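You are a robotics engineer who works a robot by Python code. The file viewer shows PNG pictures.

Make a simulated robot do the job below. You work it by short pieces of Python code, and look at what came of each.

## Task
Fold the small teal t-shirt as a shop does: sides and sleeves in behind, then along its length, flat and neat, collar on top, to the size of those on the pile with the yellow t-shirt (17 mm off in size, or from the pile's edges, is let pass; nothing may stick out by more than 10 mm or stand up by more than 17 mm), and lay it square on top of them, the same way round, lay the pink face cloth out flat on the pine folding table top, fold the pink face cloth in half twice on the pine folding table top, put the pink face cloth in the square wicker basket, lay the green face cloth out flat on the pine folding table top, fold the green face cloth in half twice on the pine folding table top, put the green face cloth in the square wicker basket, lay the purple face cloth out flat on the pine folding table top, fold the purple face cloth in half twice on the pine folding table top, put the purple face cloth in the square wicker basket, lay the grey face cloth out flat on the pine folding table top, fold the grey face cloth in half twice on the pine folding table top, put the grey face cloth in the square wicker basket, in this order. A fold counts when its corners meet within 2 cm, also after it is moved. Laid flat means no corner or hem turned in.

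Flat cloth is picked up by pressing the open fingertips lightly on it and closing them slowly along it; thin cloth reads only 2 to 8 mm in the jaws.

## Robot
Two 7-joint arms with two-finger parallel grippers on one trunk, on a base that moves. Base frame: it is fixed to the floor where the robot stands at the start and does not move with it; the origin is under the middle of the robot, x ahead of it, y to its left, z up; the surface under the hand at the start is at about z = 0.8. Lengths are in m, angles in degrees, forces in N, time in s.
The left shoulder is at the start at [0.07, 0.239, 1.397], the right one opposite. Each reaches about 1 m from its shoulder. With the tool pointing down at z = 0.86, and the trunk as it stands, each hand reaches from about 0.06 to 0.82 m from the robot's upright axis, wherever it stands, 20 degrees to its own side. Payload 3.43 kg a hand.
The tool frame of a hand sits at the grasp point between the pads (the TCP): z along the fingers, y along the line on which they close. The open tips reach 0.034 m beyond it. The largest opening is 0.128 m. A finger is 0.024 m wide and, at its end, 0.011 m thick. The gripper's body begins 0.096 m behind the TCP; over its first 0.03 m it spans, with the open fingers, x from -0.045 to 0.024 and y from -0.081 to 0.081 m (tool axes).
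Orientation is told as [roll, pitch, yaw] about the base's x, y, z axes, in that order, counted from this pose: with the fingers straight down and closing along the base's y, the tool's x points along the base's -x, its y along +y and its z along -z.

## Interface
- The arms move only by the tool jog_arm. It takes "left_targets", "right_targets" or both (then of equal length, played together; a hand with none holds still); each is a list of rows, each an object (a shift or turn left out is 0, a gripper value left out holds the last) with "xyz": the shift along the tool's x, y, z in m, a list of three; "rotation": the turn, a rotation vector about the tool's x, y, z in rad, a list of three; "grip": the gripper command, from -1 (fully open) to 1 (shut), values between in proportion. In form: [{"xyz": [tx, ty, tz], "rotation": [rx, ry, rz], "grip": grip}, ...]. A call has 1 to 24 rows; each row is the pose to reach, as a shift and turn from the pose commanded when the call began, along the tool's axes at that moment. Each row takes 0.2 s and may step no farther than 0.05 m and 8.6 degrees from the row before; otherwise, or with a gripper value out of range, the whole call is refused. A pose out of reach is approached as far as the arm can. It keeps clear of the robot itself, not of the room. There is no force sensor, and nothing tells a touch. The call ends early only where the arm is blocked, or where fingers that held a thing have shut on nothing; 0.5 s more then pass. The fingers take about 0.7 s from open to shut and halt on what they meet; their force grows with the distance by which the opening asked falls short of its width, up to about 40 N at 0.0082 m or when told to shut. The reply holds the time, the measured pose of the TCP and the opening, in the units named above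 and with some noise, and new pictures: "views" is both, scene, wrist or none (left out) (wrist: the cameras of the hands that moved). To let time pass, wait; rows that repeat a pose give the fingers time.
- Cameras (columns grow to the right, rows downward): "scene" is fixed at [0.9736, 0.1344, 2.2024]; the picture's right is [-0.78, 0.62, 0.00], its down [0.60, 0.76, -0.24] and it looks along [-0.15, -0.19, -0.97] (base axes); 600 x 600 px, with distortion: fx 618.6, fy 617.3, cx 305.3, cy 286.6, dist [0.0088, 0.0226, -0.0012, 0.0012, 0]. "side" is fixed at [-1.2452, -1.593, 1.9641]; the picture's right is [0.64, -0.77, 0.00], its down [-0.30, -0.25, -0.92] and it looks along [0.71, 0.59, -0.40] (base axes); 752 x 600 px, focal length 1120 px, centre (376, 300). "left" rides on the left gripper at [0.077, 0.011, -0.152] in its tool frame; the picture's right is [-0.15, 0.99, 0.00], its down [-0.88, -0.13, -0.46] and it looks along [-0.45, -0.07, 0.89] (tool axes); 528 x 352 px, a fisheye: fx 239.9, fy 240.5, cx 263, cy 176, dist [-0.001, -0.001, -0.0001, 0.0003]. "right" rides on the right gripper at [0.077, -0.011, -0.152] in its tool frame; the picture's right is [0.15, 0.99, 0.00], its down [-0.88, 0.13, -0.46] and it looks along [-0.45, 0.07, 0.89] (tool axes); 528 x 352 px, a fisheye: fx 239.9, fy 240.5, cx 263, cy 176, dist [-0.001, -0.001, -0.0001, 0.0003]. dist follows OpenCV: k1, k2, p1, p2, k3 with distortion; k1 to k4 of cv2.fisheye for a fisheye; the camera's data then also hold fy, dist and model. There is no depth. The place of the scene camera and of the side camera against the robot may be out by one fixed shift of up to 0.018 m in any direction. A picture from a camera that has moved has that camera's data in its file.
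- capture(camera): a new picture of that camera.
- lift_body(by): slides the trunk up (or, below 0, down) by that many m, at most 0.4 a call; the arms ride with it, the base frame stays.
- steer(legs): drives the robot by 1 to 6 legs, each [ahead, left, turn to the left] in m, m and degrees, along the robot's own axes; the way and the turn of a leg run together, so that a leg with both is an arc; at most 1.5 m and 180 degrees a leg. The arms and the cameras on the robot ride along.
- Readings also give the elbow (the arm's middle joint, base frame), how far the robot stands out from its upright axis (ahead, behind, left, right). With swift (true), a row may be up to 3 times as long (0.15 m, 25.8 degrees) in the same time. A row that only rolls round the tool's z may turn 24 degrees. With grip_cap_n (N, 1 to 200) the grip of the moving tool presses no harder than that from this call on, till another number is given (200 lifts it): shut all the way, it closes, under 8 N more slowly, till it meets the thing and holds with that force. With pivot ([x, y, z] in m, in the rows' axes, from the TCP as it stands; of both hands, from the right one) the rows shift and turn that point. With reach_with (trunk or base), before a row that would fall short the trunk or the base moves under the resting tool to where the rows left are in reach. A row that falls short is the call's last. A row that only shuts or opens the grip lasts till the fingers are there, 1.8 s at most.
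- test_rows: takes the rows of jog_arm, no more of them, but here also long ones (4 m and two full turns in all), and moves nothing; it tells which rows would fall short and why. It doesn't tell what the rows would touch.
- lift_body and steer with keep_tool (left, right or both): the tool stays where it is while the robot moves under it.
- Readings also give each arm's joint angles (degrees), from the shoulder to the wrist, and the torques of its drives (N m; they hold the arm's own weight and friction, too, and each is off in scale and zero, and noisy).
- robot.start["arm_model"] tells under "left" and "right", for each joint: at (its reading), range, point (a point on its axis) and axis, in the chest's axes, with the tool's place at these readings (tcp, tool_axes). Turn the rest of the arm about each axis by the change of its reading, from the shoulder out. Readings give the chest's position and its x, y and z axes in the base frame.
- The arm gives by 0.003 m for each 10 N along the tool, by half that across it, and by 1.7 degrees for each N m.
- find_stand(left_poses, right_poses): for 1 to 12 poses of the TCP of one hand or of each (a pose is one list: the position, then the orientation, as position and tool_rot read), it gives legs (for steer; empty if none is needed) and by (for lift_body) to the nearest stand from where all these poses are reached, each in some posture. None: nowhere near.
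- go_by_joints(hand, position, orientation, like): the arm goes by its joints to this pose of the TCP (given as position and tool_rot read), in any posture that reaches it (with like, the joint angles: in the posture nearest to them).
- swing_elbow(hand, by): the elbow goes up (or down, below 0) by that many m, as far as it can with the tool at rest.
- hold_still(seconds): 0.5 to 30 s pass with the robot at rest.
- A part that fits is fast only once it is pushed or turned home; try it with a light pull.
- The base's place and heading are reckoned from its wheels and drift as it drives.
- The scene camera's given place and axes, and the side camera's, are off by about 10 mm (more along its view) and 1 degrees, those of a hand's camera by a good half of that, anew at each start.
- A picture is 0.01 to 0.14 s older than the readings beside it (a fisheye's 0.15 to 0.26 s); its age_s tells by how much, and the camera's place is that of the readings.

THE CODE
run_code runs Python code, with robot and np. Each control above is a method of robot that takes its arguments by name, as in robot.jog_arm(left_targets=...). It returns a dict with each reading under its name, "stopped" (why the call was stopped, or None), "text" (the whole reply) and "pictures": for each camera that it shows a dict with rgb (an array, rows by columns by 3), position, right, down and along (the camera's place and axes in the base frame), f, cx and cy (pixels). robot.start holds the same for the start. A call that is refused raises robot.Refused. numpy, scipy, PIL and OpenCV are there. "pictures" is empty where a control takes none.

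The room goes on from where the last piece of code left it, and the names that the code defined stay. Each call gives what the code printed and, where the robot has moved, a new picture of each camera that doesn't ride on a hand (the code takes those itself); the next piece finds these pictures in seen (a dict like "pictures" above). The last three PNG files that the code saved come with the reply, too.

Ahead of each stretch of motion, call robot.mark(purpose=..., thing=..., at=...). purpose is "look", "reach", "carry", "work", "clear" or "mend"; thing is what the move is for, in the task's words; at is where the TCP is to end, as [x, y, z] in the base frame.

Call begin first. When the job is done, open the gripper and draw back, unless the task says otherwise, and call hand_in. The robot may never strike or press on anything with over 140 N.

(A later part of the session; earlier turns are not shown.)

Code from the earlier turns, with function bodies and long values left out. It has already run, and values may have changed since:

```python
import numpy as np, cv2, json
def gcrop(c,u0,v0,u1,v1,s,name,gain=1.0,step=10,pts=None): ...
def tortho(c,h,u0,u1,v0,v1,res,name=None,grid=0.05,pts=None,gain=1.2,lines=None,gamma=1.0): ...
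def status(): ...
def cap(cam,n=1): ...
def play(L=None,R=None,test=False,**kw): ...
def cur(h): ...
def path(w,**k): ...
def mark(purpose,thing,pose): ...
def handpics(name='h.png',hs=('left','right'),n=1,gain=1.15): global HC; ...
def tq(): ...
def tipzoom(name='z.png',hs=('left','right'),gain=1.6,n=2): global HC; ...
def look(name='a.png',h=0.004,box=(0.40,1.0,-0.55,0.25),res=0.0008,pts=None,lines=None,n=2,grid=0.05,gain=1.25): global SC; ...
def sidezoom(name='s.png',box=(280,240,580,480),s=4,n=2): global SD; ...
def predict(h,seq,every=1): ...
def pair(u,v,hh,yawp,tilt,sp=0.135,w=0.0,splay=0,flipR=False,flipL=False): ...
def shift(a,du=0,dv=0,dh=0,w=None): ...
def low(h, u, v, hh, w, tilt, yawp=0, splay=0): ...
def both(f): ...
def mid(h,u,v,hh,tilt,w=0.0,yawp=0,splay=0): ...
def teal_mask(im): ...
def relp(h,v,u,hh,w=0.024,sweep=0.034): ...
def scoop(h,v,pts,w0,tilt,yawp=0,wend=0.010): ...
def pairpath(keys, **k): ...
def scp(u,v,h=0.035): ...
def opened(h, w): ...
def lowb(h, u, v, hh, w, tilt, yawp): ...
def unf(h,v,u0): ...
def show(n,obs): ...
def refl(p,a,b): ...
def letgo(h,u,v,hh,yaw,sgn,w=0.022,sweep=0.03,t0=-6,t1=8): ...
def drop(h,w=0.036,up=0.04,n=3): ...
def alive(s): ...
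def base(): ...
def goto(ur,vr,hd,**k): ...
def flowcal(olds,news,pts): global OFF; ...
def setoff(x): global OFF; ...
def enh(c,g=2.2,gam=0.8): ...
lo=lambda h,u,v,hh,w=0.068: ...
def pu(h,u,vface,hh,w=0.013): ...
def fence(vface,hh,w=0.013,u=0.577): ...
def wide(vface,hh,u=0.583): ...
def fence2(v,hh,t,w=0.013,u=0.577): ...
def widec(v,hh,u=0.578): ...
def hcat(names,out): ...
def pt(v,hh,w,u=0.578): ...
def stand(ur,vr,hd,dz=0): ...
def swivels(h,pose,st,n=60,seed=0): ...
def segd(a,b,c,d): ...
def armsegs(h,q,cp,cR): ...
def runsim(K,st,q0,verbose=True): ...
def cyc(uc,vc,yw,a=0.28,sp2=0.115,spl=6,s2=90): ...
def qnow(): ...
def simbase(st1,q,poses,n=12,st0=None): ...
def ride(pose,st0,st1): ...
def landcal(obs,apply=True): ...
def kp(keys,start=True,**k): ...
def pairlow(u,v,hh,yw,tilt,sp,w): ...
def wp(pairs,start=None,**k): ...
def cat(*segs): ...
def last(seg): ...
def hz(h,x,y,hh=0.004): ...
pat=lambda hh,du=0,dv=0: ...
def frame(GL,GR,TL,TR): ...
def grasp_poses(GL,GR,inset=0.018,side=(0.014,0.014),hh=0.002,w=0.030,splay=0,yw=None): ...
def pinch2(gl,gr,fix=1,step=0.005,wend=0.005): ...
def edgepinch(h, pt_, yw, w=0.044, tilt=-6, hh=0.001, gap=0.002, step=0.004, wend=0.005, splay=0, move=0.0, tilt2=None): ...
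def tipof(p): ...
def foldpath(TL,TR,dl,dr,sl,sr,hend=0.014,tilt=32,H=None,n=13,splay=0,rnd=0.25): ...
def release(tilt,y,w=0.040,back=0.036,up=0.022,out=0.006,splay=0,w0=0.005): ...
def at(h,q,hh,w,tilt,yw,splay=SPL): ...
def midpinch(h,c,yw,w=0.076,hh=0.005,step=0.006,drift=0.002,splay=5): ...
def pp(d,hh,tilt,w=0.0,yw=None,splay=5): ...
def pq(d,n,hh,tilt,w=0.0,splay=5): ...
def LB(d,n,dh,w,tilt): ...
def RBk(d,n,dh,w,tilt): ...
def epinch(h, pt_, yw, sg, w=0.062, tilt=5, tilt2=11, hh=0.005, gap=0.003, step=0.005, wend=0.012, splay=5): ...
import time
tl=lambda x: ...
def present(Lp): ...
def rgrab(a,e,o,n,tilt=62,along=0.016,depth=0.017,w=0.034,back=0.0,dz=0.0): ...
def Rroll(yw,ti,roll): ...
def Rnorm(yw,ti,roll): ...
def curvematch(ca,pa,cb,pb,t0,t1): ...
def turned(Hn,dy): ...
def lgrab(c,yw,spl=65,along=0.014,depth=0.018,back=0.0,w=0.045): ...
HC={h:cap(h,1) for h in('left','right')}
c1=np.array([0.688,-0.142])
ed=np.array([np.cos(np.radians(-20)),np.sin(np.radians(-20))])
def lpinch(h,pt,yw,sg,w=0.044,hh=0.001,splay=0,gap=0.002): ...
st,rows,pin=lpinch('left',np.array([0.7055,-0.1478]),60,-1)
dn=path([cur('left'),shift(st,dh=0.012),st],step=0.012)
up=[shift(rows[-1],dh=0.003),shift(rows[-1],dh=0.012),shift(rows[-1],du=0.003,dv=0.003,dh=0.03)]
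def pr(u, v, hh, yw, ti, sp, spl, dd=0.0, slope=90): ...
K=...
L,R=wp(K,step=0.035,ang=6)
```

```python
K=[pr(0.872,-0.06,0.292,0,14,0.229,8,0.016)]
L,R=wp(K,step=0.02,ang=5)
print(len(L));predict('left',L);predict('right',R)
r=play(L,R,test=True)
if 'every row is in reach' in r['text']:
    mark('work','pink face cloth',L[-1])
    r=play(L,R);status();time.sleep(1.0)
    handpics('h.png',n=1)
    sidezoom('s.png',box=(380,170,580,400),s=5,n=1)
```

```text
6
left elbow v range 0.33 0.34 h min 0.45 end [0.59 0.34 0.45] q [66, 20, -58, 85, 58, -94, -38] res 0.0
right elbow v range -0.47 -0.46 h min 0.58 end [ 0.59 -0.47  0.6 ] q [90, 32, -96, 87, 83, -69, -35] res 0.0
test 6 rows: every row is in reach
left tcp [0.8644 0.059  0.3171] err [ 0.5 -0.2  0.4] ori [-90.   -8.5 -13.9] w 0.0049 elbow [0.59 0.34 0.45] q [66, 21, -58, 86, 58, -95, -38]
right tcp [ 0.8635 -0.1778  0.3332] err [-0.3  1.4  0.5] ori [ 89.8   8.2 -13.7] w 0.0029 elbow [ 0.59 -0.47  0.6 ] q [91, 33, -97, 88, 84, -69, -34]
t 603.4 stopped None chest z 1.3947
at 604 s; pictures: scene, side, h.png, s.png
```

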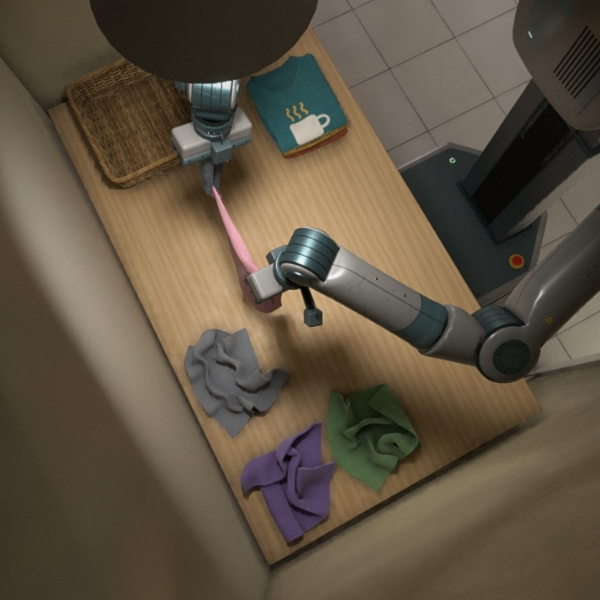

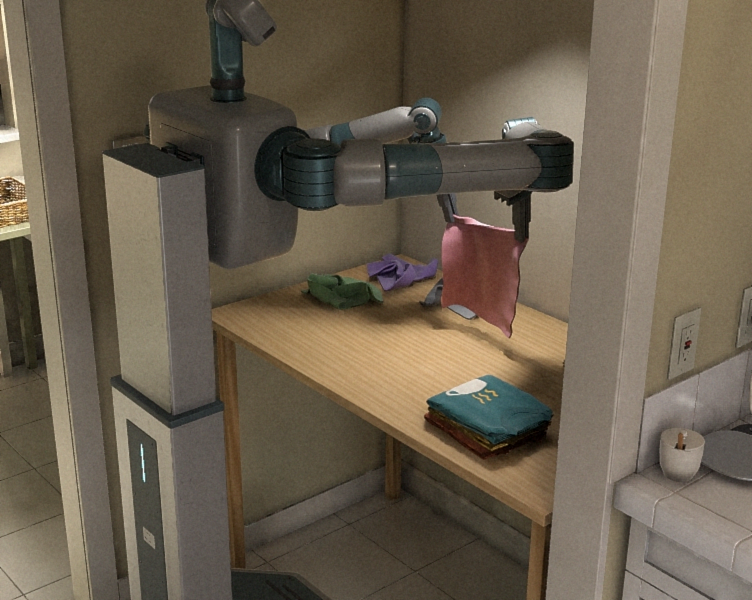

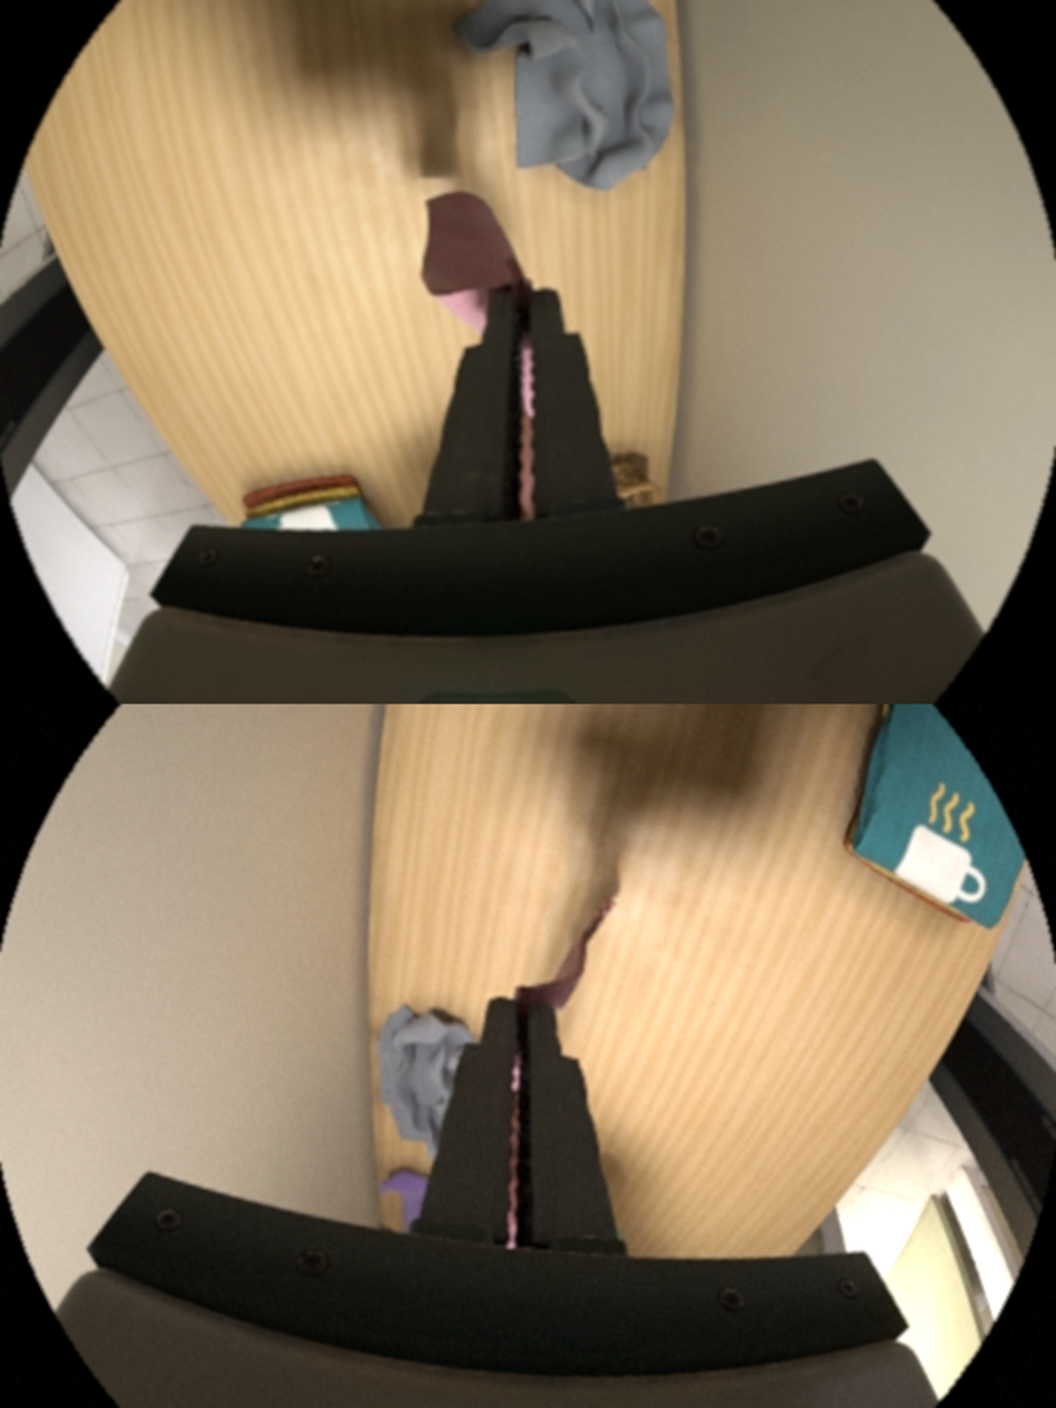

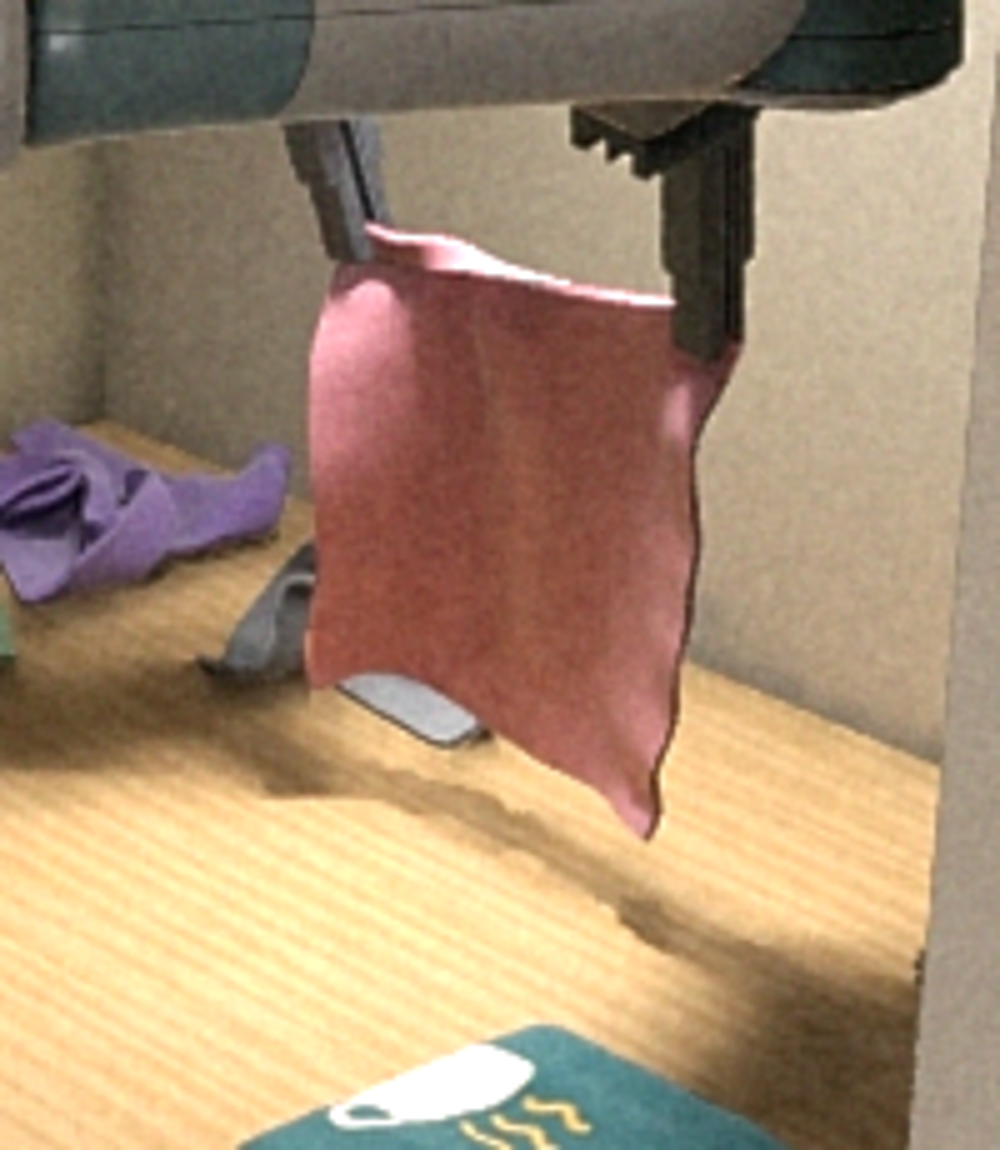

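```python
def pr2(u,v,hh,yw,ti,sp,sl,sr,dd=0.0,slope=90): return pr(u,v,hh,yw,ti,sp,sl,dd,slope)[0],pr(u,v,hh,yw,ti,sp,sr,dd,slope)[1]
K=[pr2(0.868,-0.06,0.268,0,18,0.229,-6,6,0.014),pr2(0.83,-0.056,0.222,0,22,0.229,-6,4,0.014,80),pr2(0.775,-0.052,0.168,0,25,0.229,-4,3,0.014,65)]
L,R=wp(K,step=0.025,ang=6)
print(len(L));predict('left',L);predict('right',R)
mark('work','pink face cloth',pr2(0.58,-0.035,0.016,0,30,0.229,0,0)[0])
r=play(L,R);status()
handpics('h.png',n=1)
sidezoom('s.png',box=(380,200,580,400),s=5,n=1)
```

```text
9
left elbow v range 0.31 0.36 h min 0.37 end [0.54 0.36 0.37] q [54, 24, -72, 105, 34, -95, -19] res 0.0
right elbow v range -0.49 -0.47 h min 0.53 end [ 0.57 -0.49  0.53] q [80, 36, -106, 111, 48, -67, -2] res 0.0002
left tcp [0.7633 0.06   0.1914] err [-0.3 -0.1 -1. ] ori [-89.9   3.8 -25. ] w 0.0049 elbow [0.54 0.36 0.37] q [54, 24, -73, 106, 34, -95, -18]
right tcp [ 0.7575 -0.1677  0.2052] err [-0.2  0.6  0.1] ori [ 90.    3.1 -25. ] w 0.0029 elbow [ 0.57 -0.49  0.52] q [80, 36, -106, 112, 48, -68, -2]
t 606.6 stopped None chest z 1.3953
at 608 s; pictures: scene, side, h.png, s.png
```

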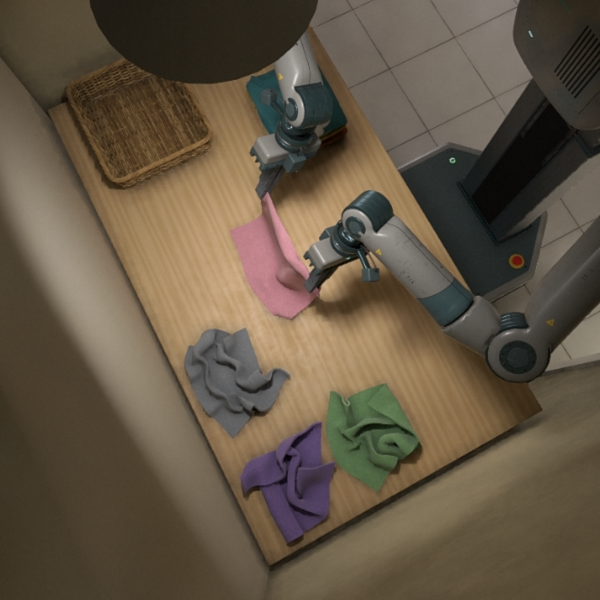

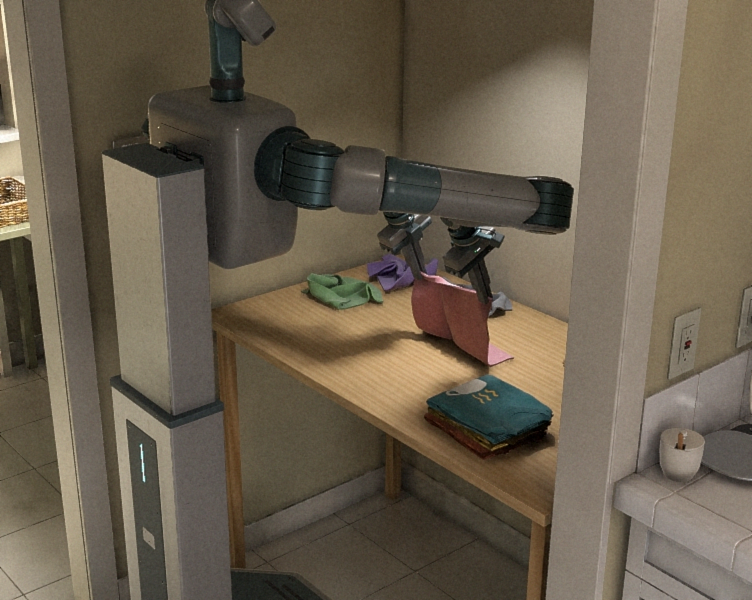

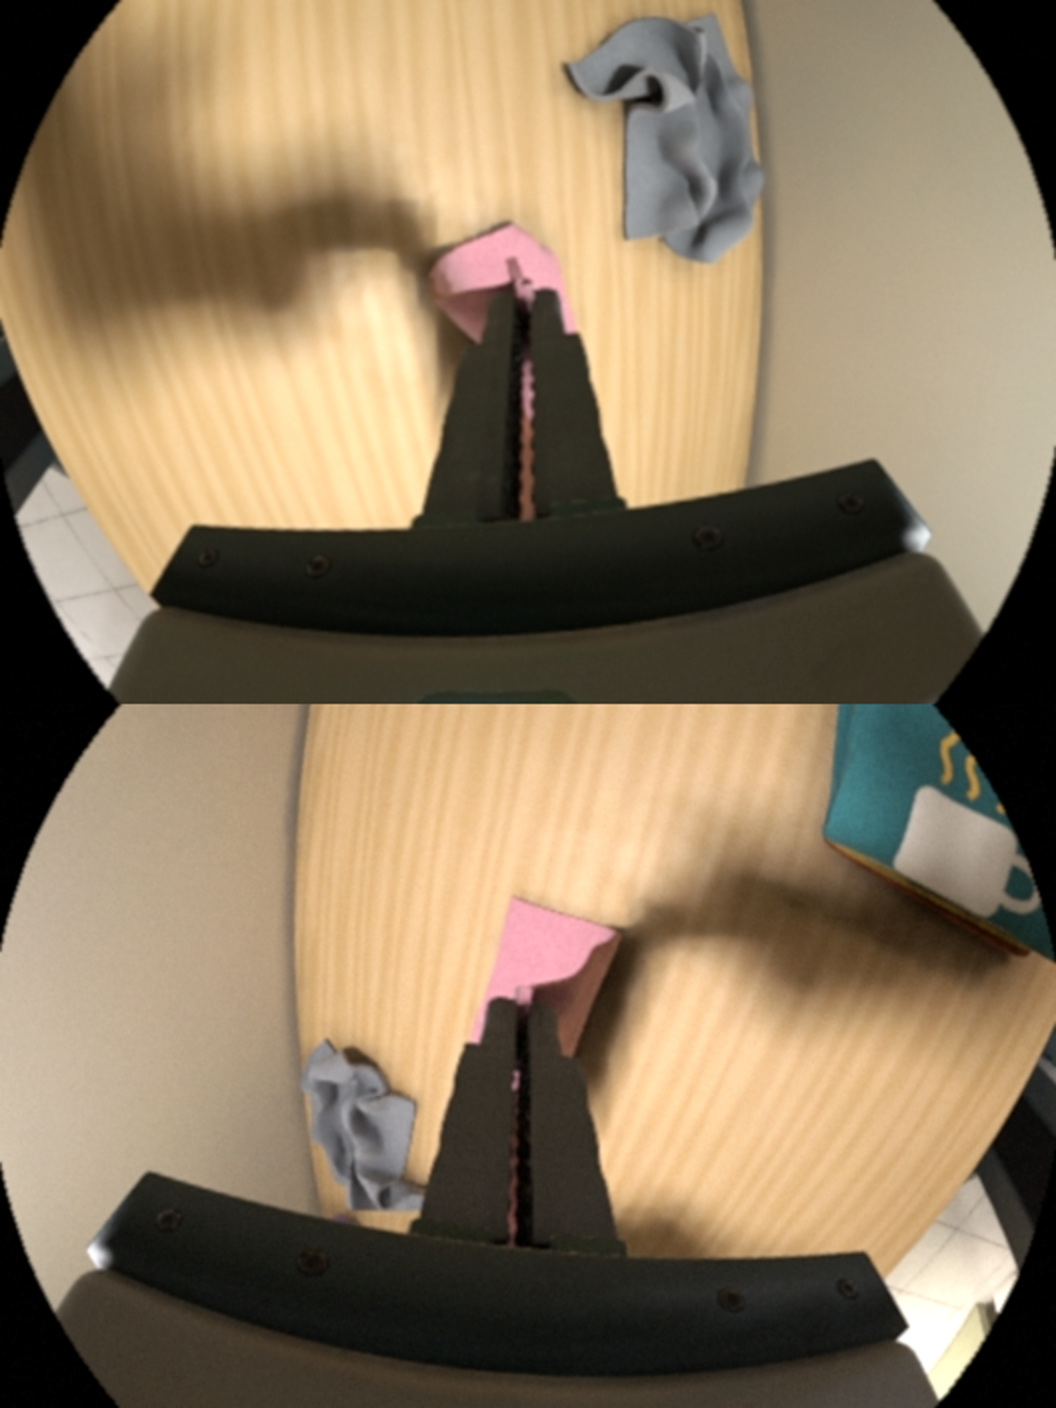

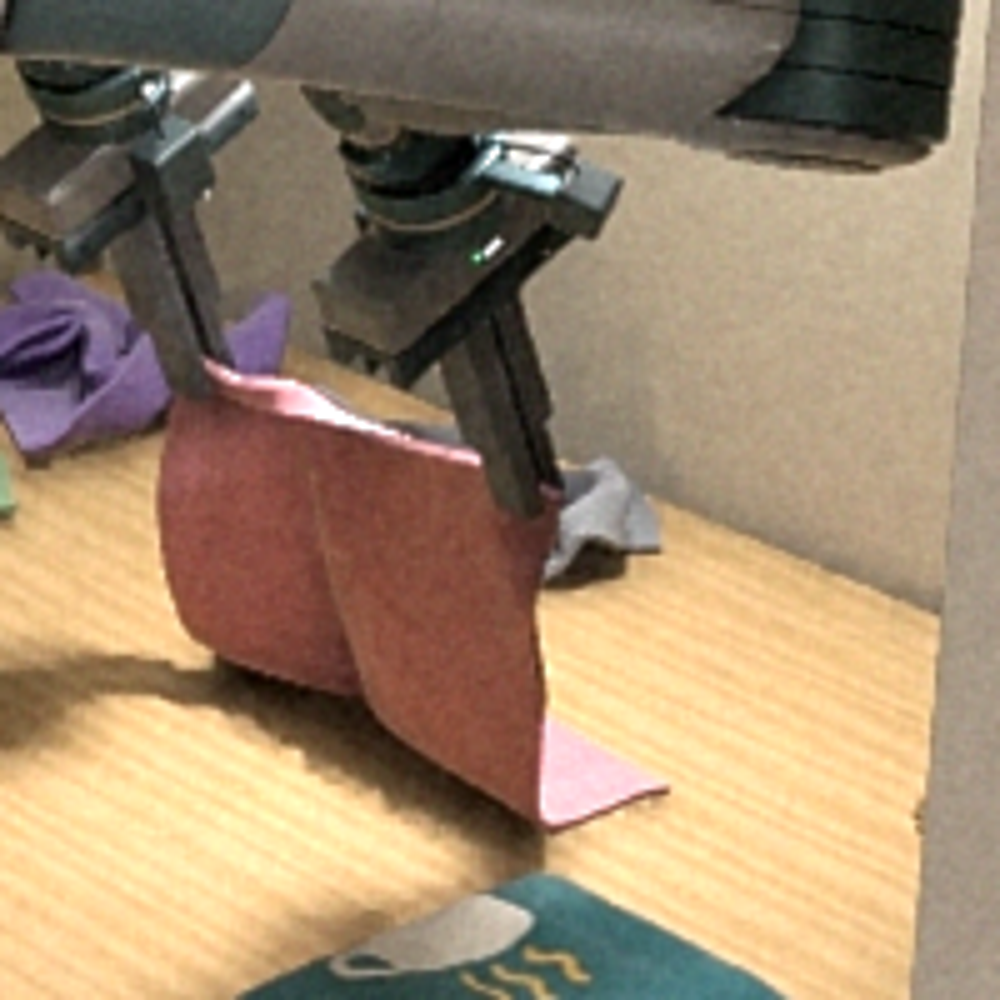

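```python
look('a.png',box=(0.70,0.95,-0.25,0.15),res=0.0004,n=4)
HC={h:cap(h,3) for h in('left','right')}
gcrop(HC['left'],205,95,305,185,10,'b.png',1.1,10)
```

```text
at 608 s; pictures: a.png, b.png
```

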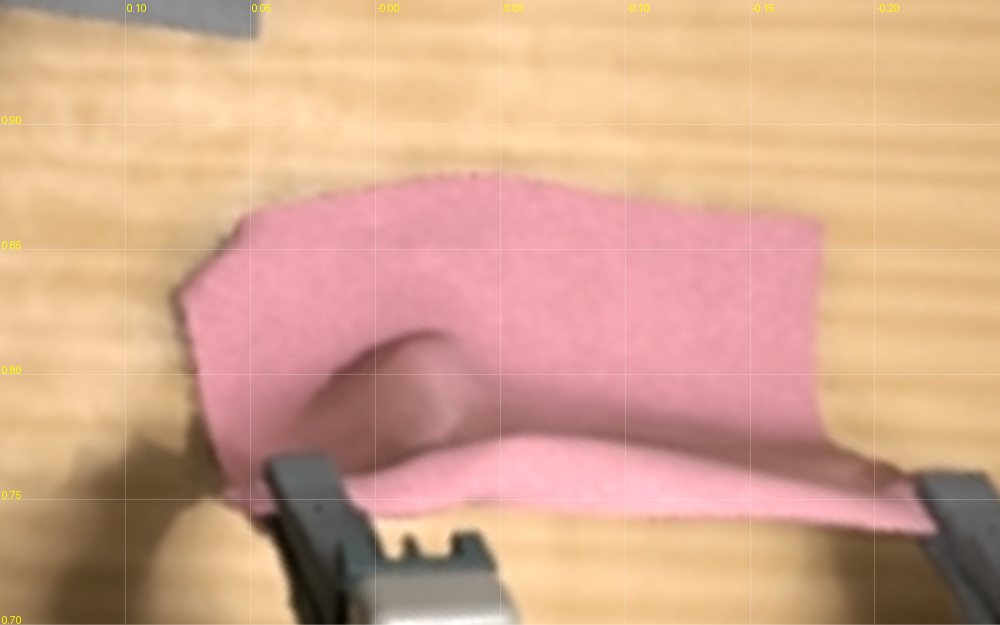

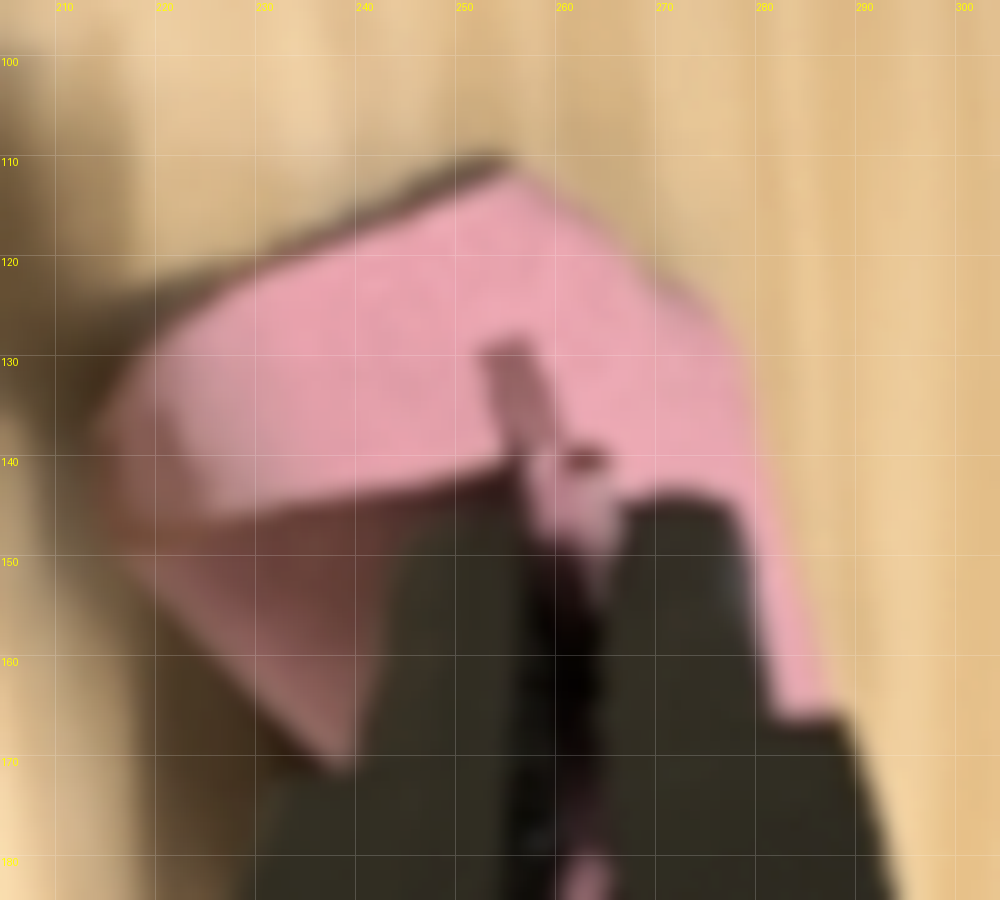

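```python
K1=[pr2(0.83,-0.035,0.235,0,22,0.229,0,4,0.014,80),pr2(0.868,0.0,0.285,0,18,0.230,4,6,0.014)]
L,R=wp(K1,step=0.035,ang=6)
predict('left',L);predict('right',R)
mark('mend','pink face cloth',L[-1])
r=play(L,R);time.sleep(0.6)
HC={h:cap(h,1) for h in('left','right')}
gcrop(HC['left'],185,70,305,185,8,'b.png',1.6,10)
sidezoom('s.png',box=(380,170,580,400),s=5,n=1)
```

```text
left elbow v range 0.36 0.39 h min 0.38 end [0.57 0.39 0.45] q [66, 27, -61, 91, 56, -92, -37] res 0.0
right elbow v range -0.48 -0.43 h min 0.53 end [ 0.61 -0.43  0.6 ] q [90, 26, -99, 90, 76, -68, -24] res 0.0
at 612 s; pictures: scene, side, b.png, s.png
```

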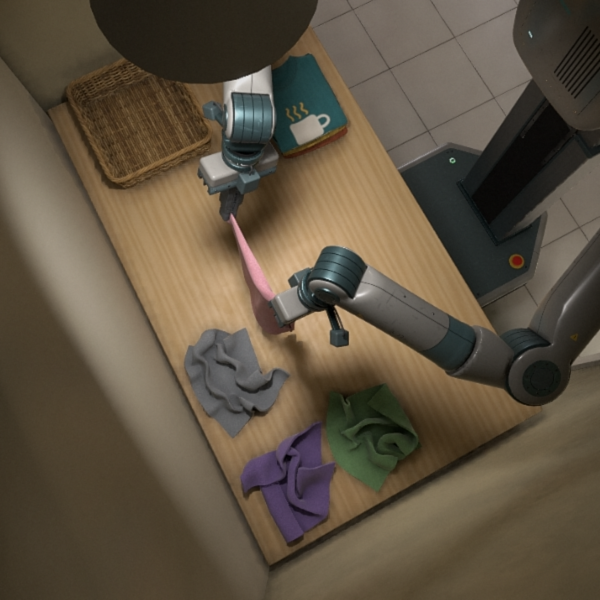

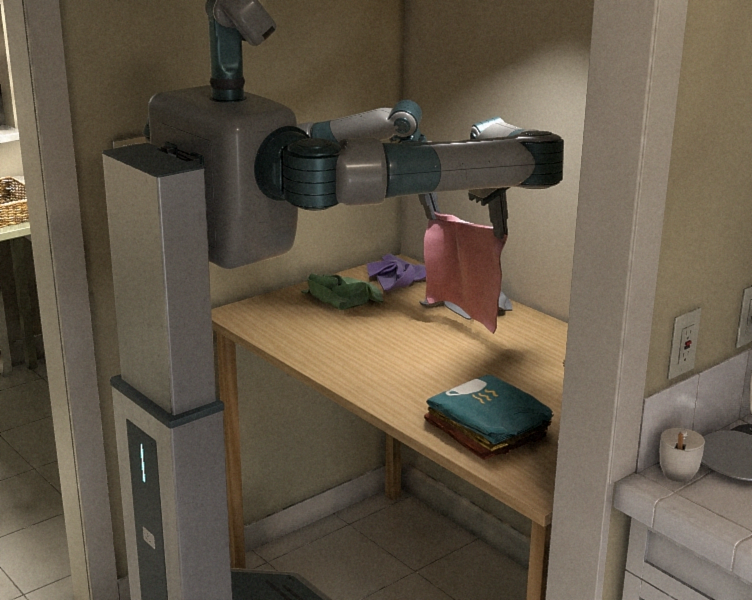

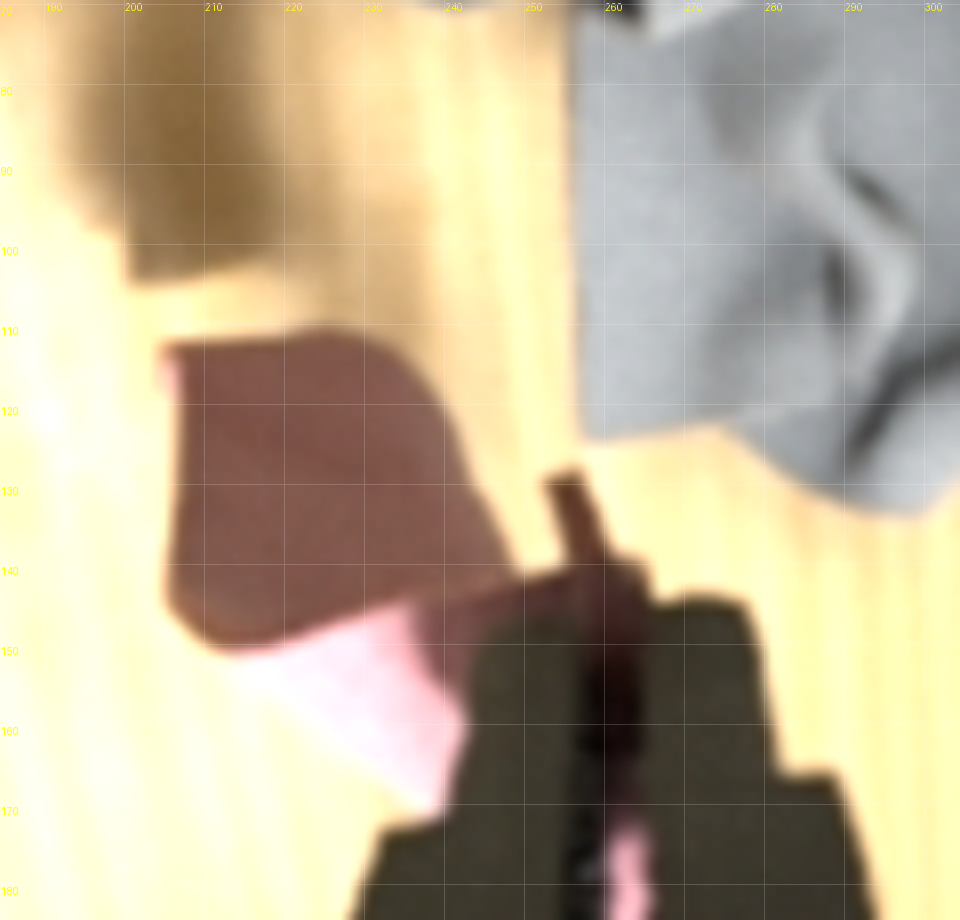

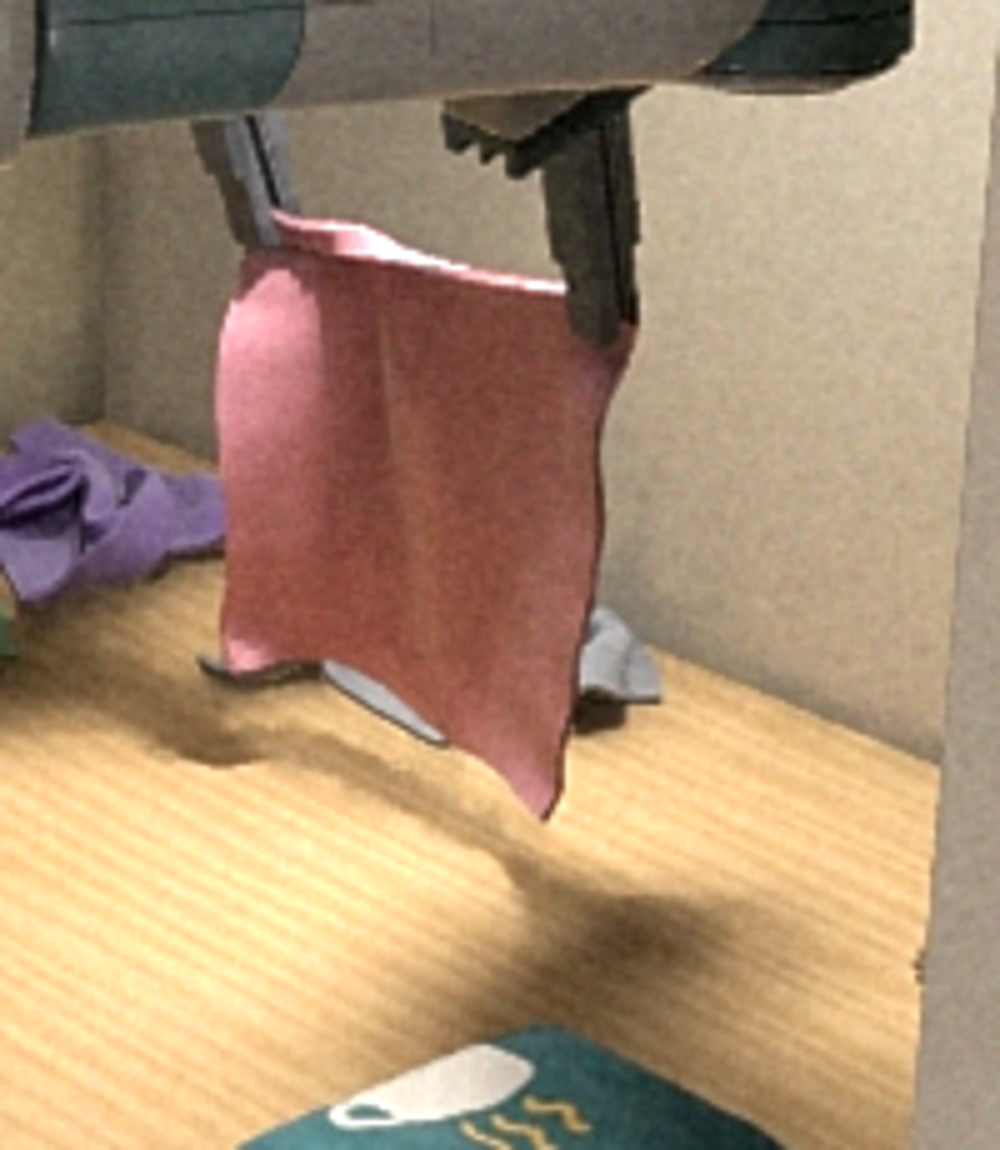

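```python
SD=cap('side',2);HC={h:cap(h,2) for h in('left','right')}
gcrop(SD,415,280,505,345,12,'s.png',1.4,10)
gcrop(HC['right'],255,80,345,170,10,'b.png',1.2,10)
gcrop(HC['left'],185,85,265,165,10,'a.png',1.6,10)
show('c4',[(HC['left'],(204.5,112)),(SD,(426.5,304))])
```

```text
c4 [0.8408 0.1083 0.0504] [0.0021 0.0021]
at 614 s; pictures: s.png, b.png, a.png
```

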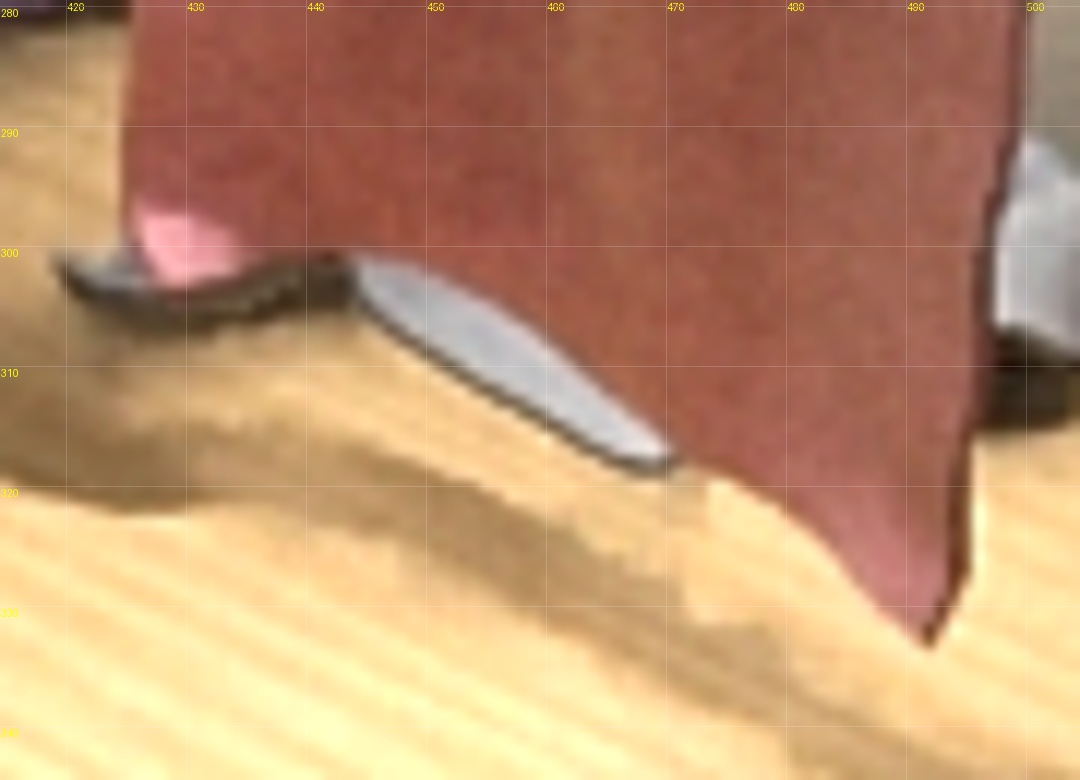

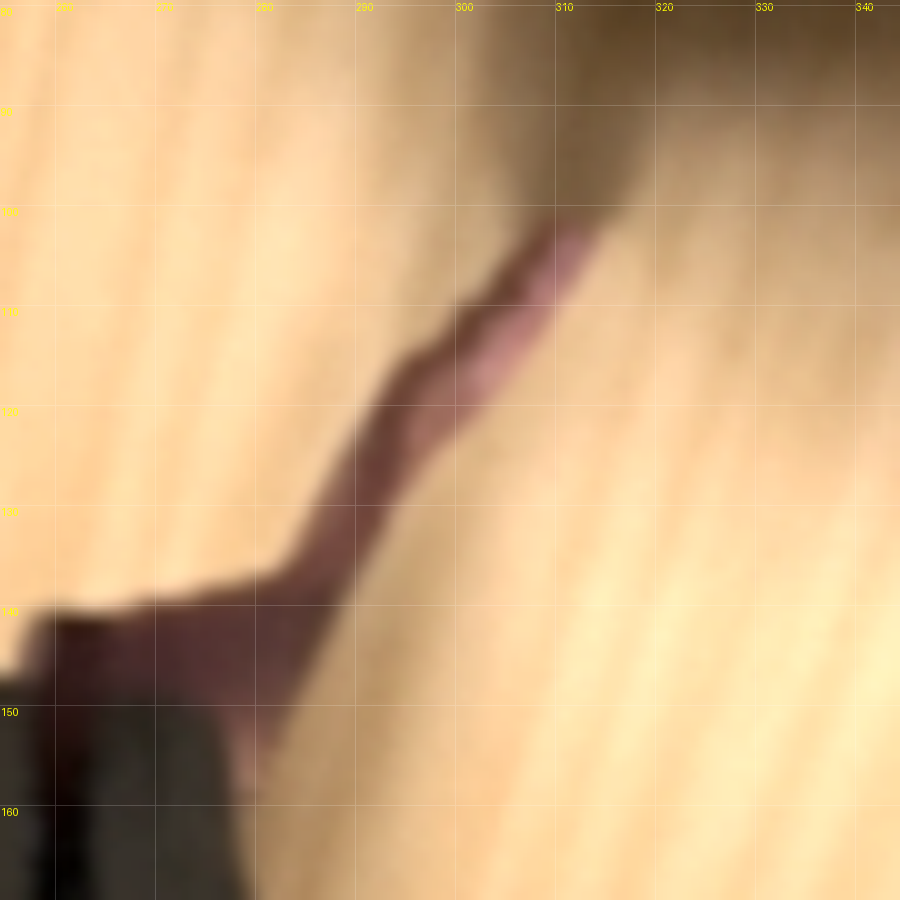

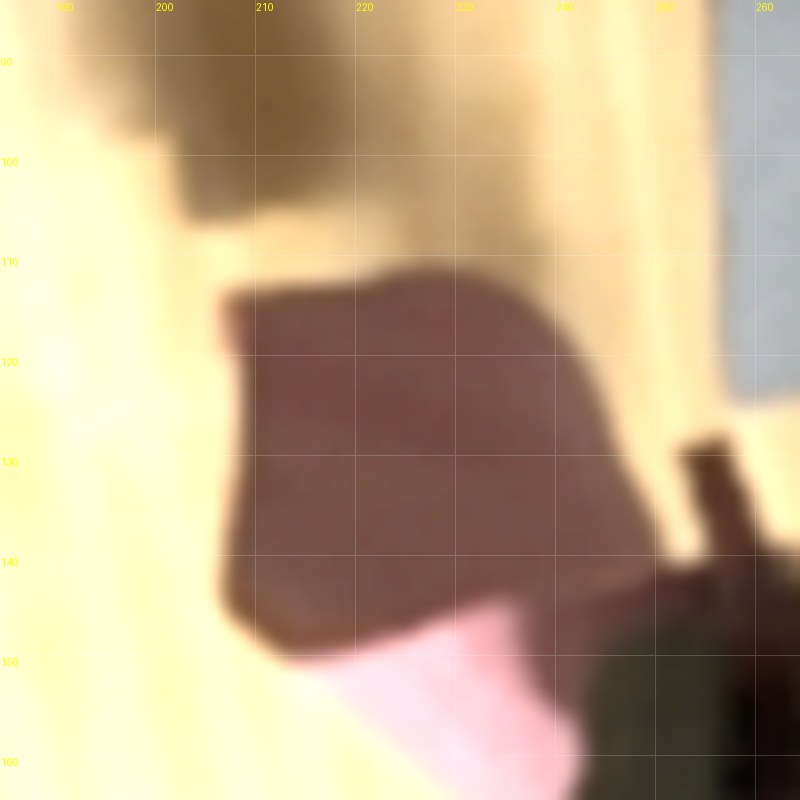

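```python
K=[pr2(0.868,-0.005,0.256,0,18,0.229,2,6,0.040),pr2(0.864,-0.055,0.238,0,19,0.228,0,6,0.042),pr2(0.85,-0.092,0.222,0,20,0.228,0,5,0.034),pr2(0.81,-0.092,0.198,0,23,0.229,0,4,0.02,75),pr2(0.765,-0.08,0.16,0,25,0.229,0,3,0.014,65)]
L,R=wp(K,step=0.025,ang=6)
print(len(L));predict('left',L);predict('right',R)
mark('work','pink face cloth',pr2(0.58,-0.035,0.016,0,30,0.229,0,0)[0])
r=play(L,R);status()
look('a.png',box=(0.70,0.95,-0.27,0.15),res=0.0004,n=3)
HC={h:cap(h,2) for h in('left','right')}
gcrop(HC['left'],205,85,305,185,9,'b.png',1.1,10)
```

```text
12
left elbow v range 0.32 0.38 h min 0.36 end [0.54 0.35 0.36] q [53, 23, -73, 106, 33, -92, -17] res 0.0002
right elbow v range -0.52 -0.43 h min 0.51 end [ 0.55 -0.51  0.51] q [78, 40, -104, 113, 46, -67, -5] res 0.0002
left tcp [0.7538 0.035  0.1834] err [ 0.2  0.5 -1.1] ori [-90.1  -0.5 -24.8] w 0.0049 elbow [0.54 0.35 0.36] q [53, 23, -73, 106, 34, -92, -17]
right tcp [ 0.7477 -0.1958  0.197 ] err [ 0.   0.4 -0.1] ori [ 90.2   3.3 -24.6] w 0.0029 elbow [ 0.55 -0.52  0.52] q [78, 40, -104, 114, 46, -67, -5]
t 617.2 stopped None chest z 1.3947
at 618 s; pictures: scene, side, a.png, b.png
```

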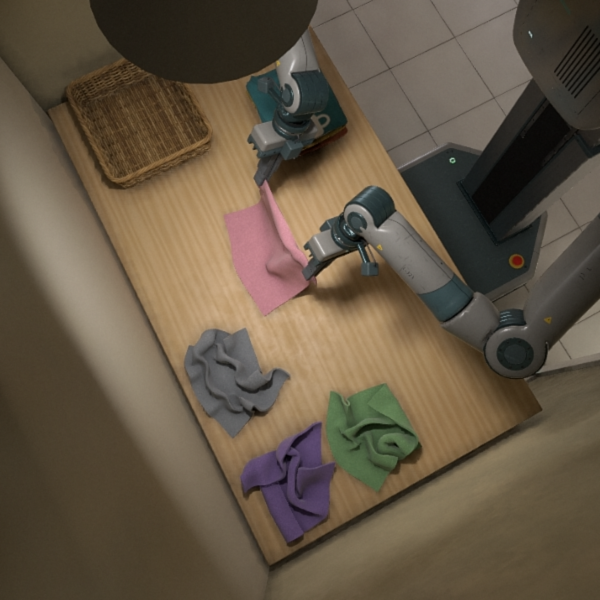

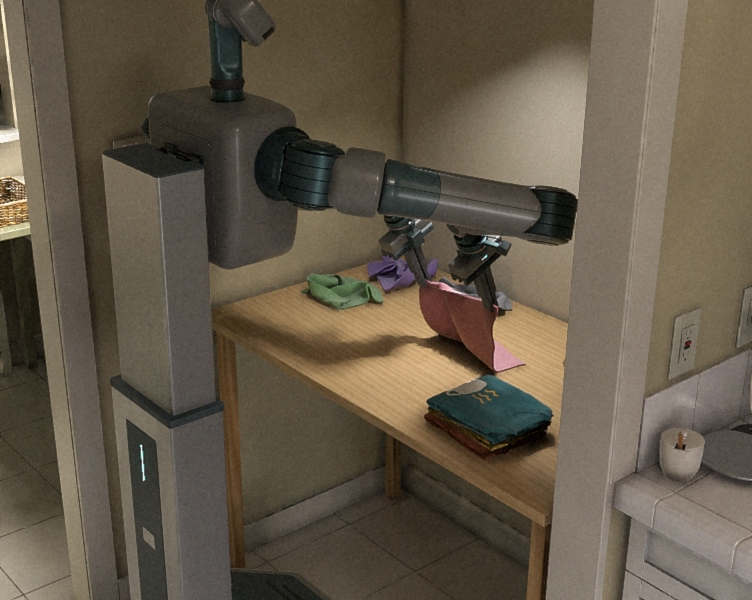

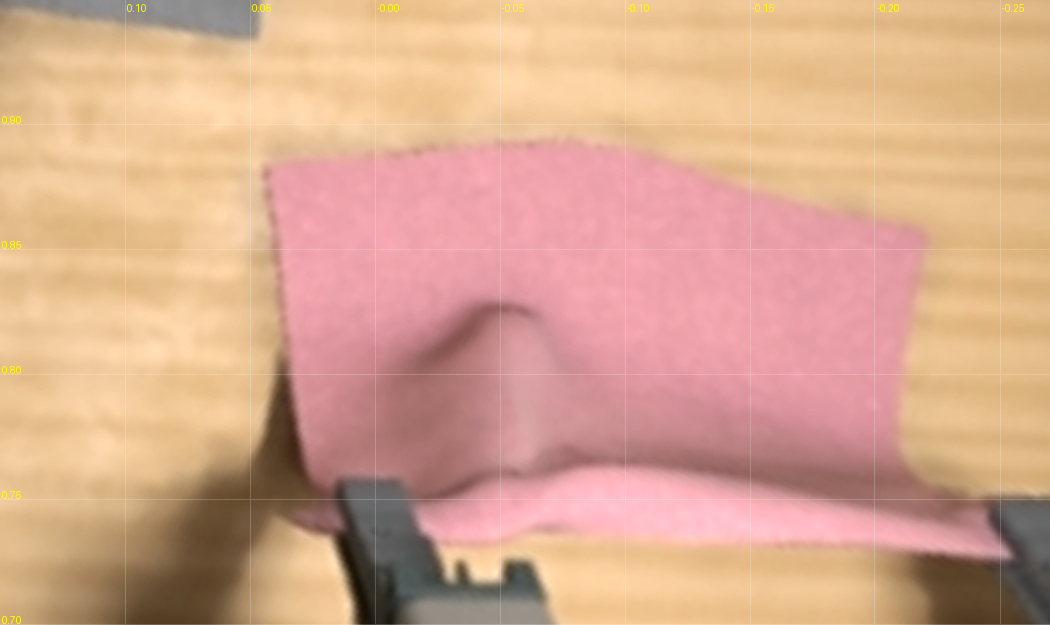

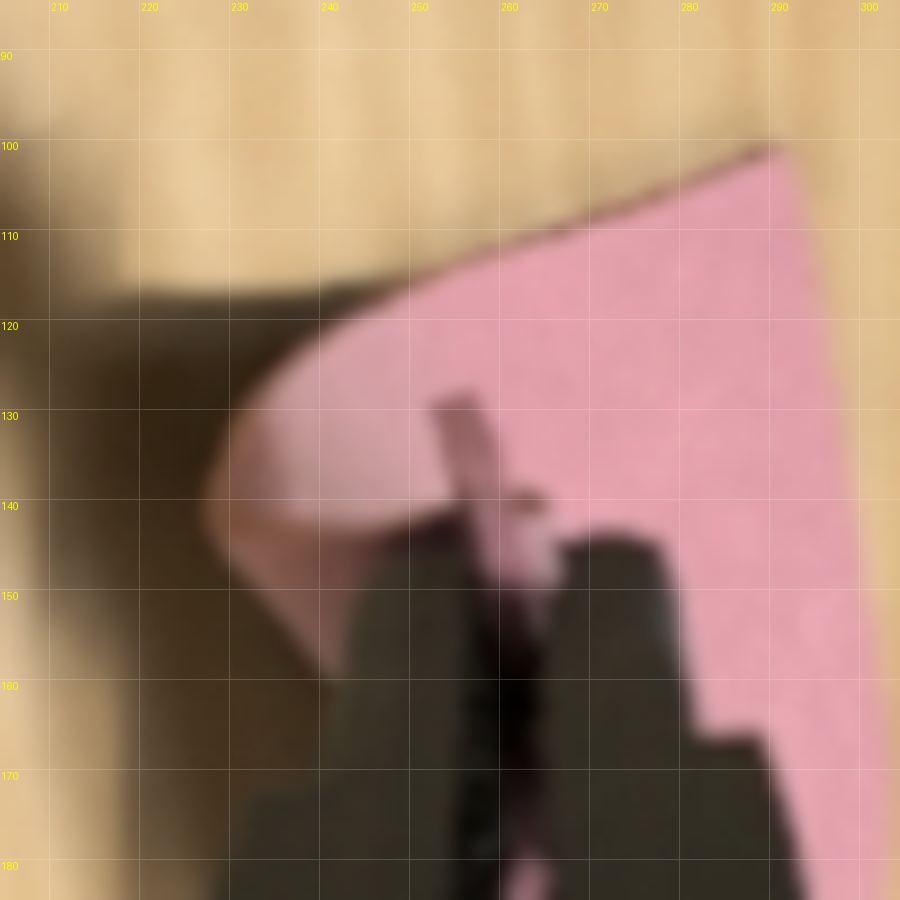

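```python
K=[pr2(0.715,-0.064,0.108,-6,27,0.230,0,2,0.018,50),pr2(0.635,-0.046,0.036,-10,30,0.231,0,0,0.022,15),pr2(0.575,-0.034,0.016,-10,30,0.231,0,0,0.022,0)]
L,R=wp(K,step=0.028,ang=6)
print(len(L));predict('left',L);predict('right',R)
r=play(L,R);status()
look('a.png',box=(0.50,0.92,-0.27,0.18),res=0.00045,n=3)
handpics('h.png',n=1)
```

```text
11
left elbow v range 0.36 0.43 h min 0.29 end [0.42 0.43 0.29] q [34, 35, -85, 119, 7, -80, -13] res 0.0002
right elbow v range -0.51 -0.44 h min 0.34 end [ 0.5  -0.44  0.34] q [51, 27, -115, 124, 10, -95, 31] res 0.0
left tcp [0.5887 0.0812 0.0437] err [-0.4  0.4 -1.7] ori [-98.7  -5.3 -29.5] w 0.0049 elbow [0.42 0.43 0.29] q [34, 35, -86, 119, 7, -80, -13]
right tcp [ 0.5269 -0.1414  0.0452] err [-0.5  1.4 -0.2] ori [ 81.4  -4.8 -29.6] w 0.0029 elbow [ 0.5  -0.44  0.34] q [50, 27, -115, 124, 10, -95, 31]
t 620.4 stopped None chest z 1.3944
at 620 s; pictures: scene, side, a.png, h.png
```

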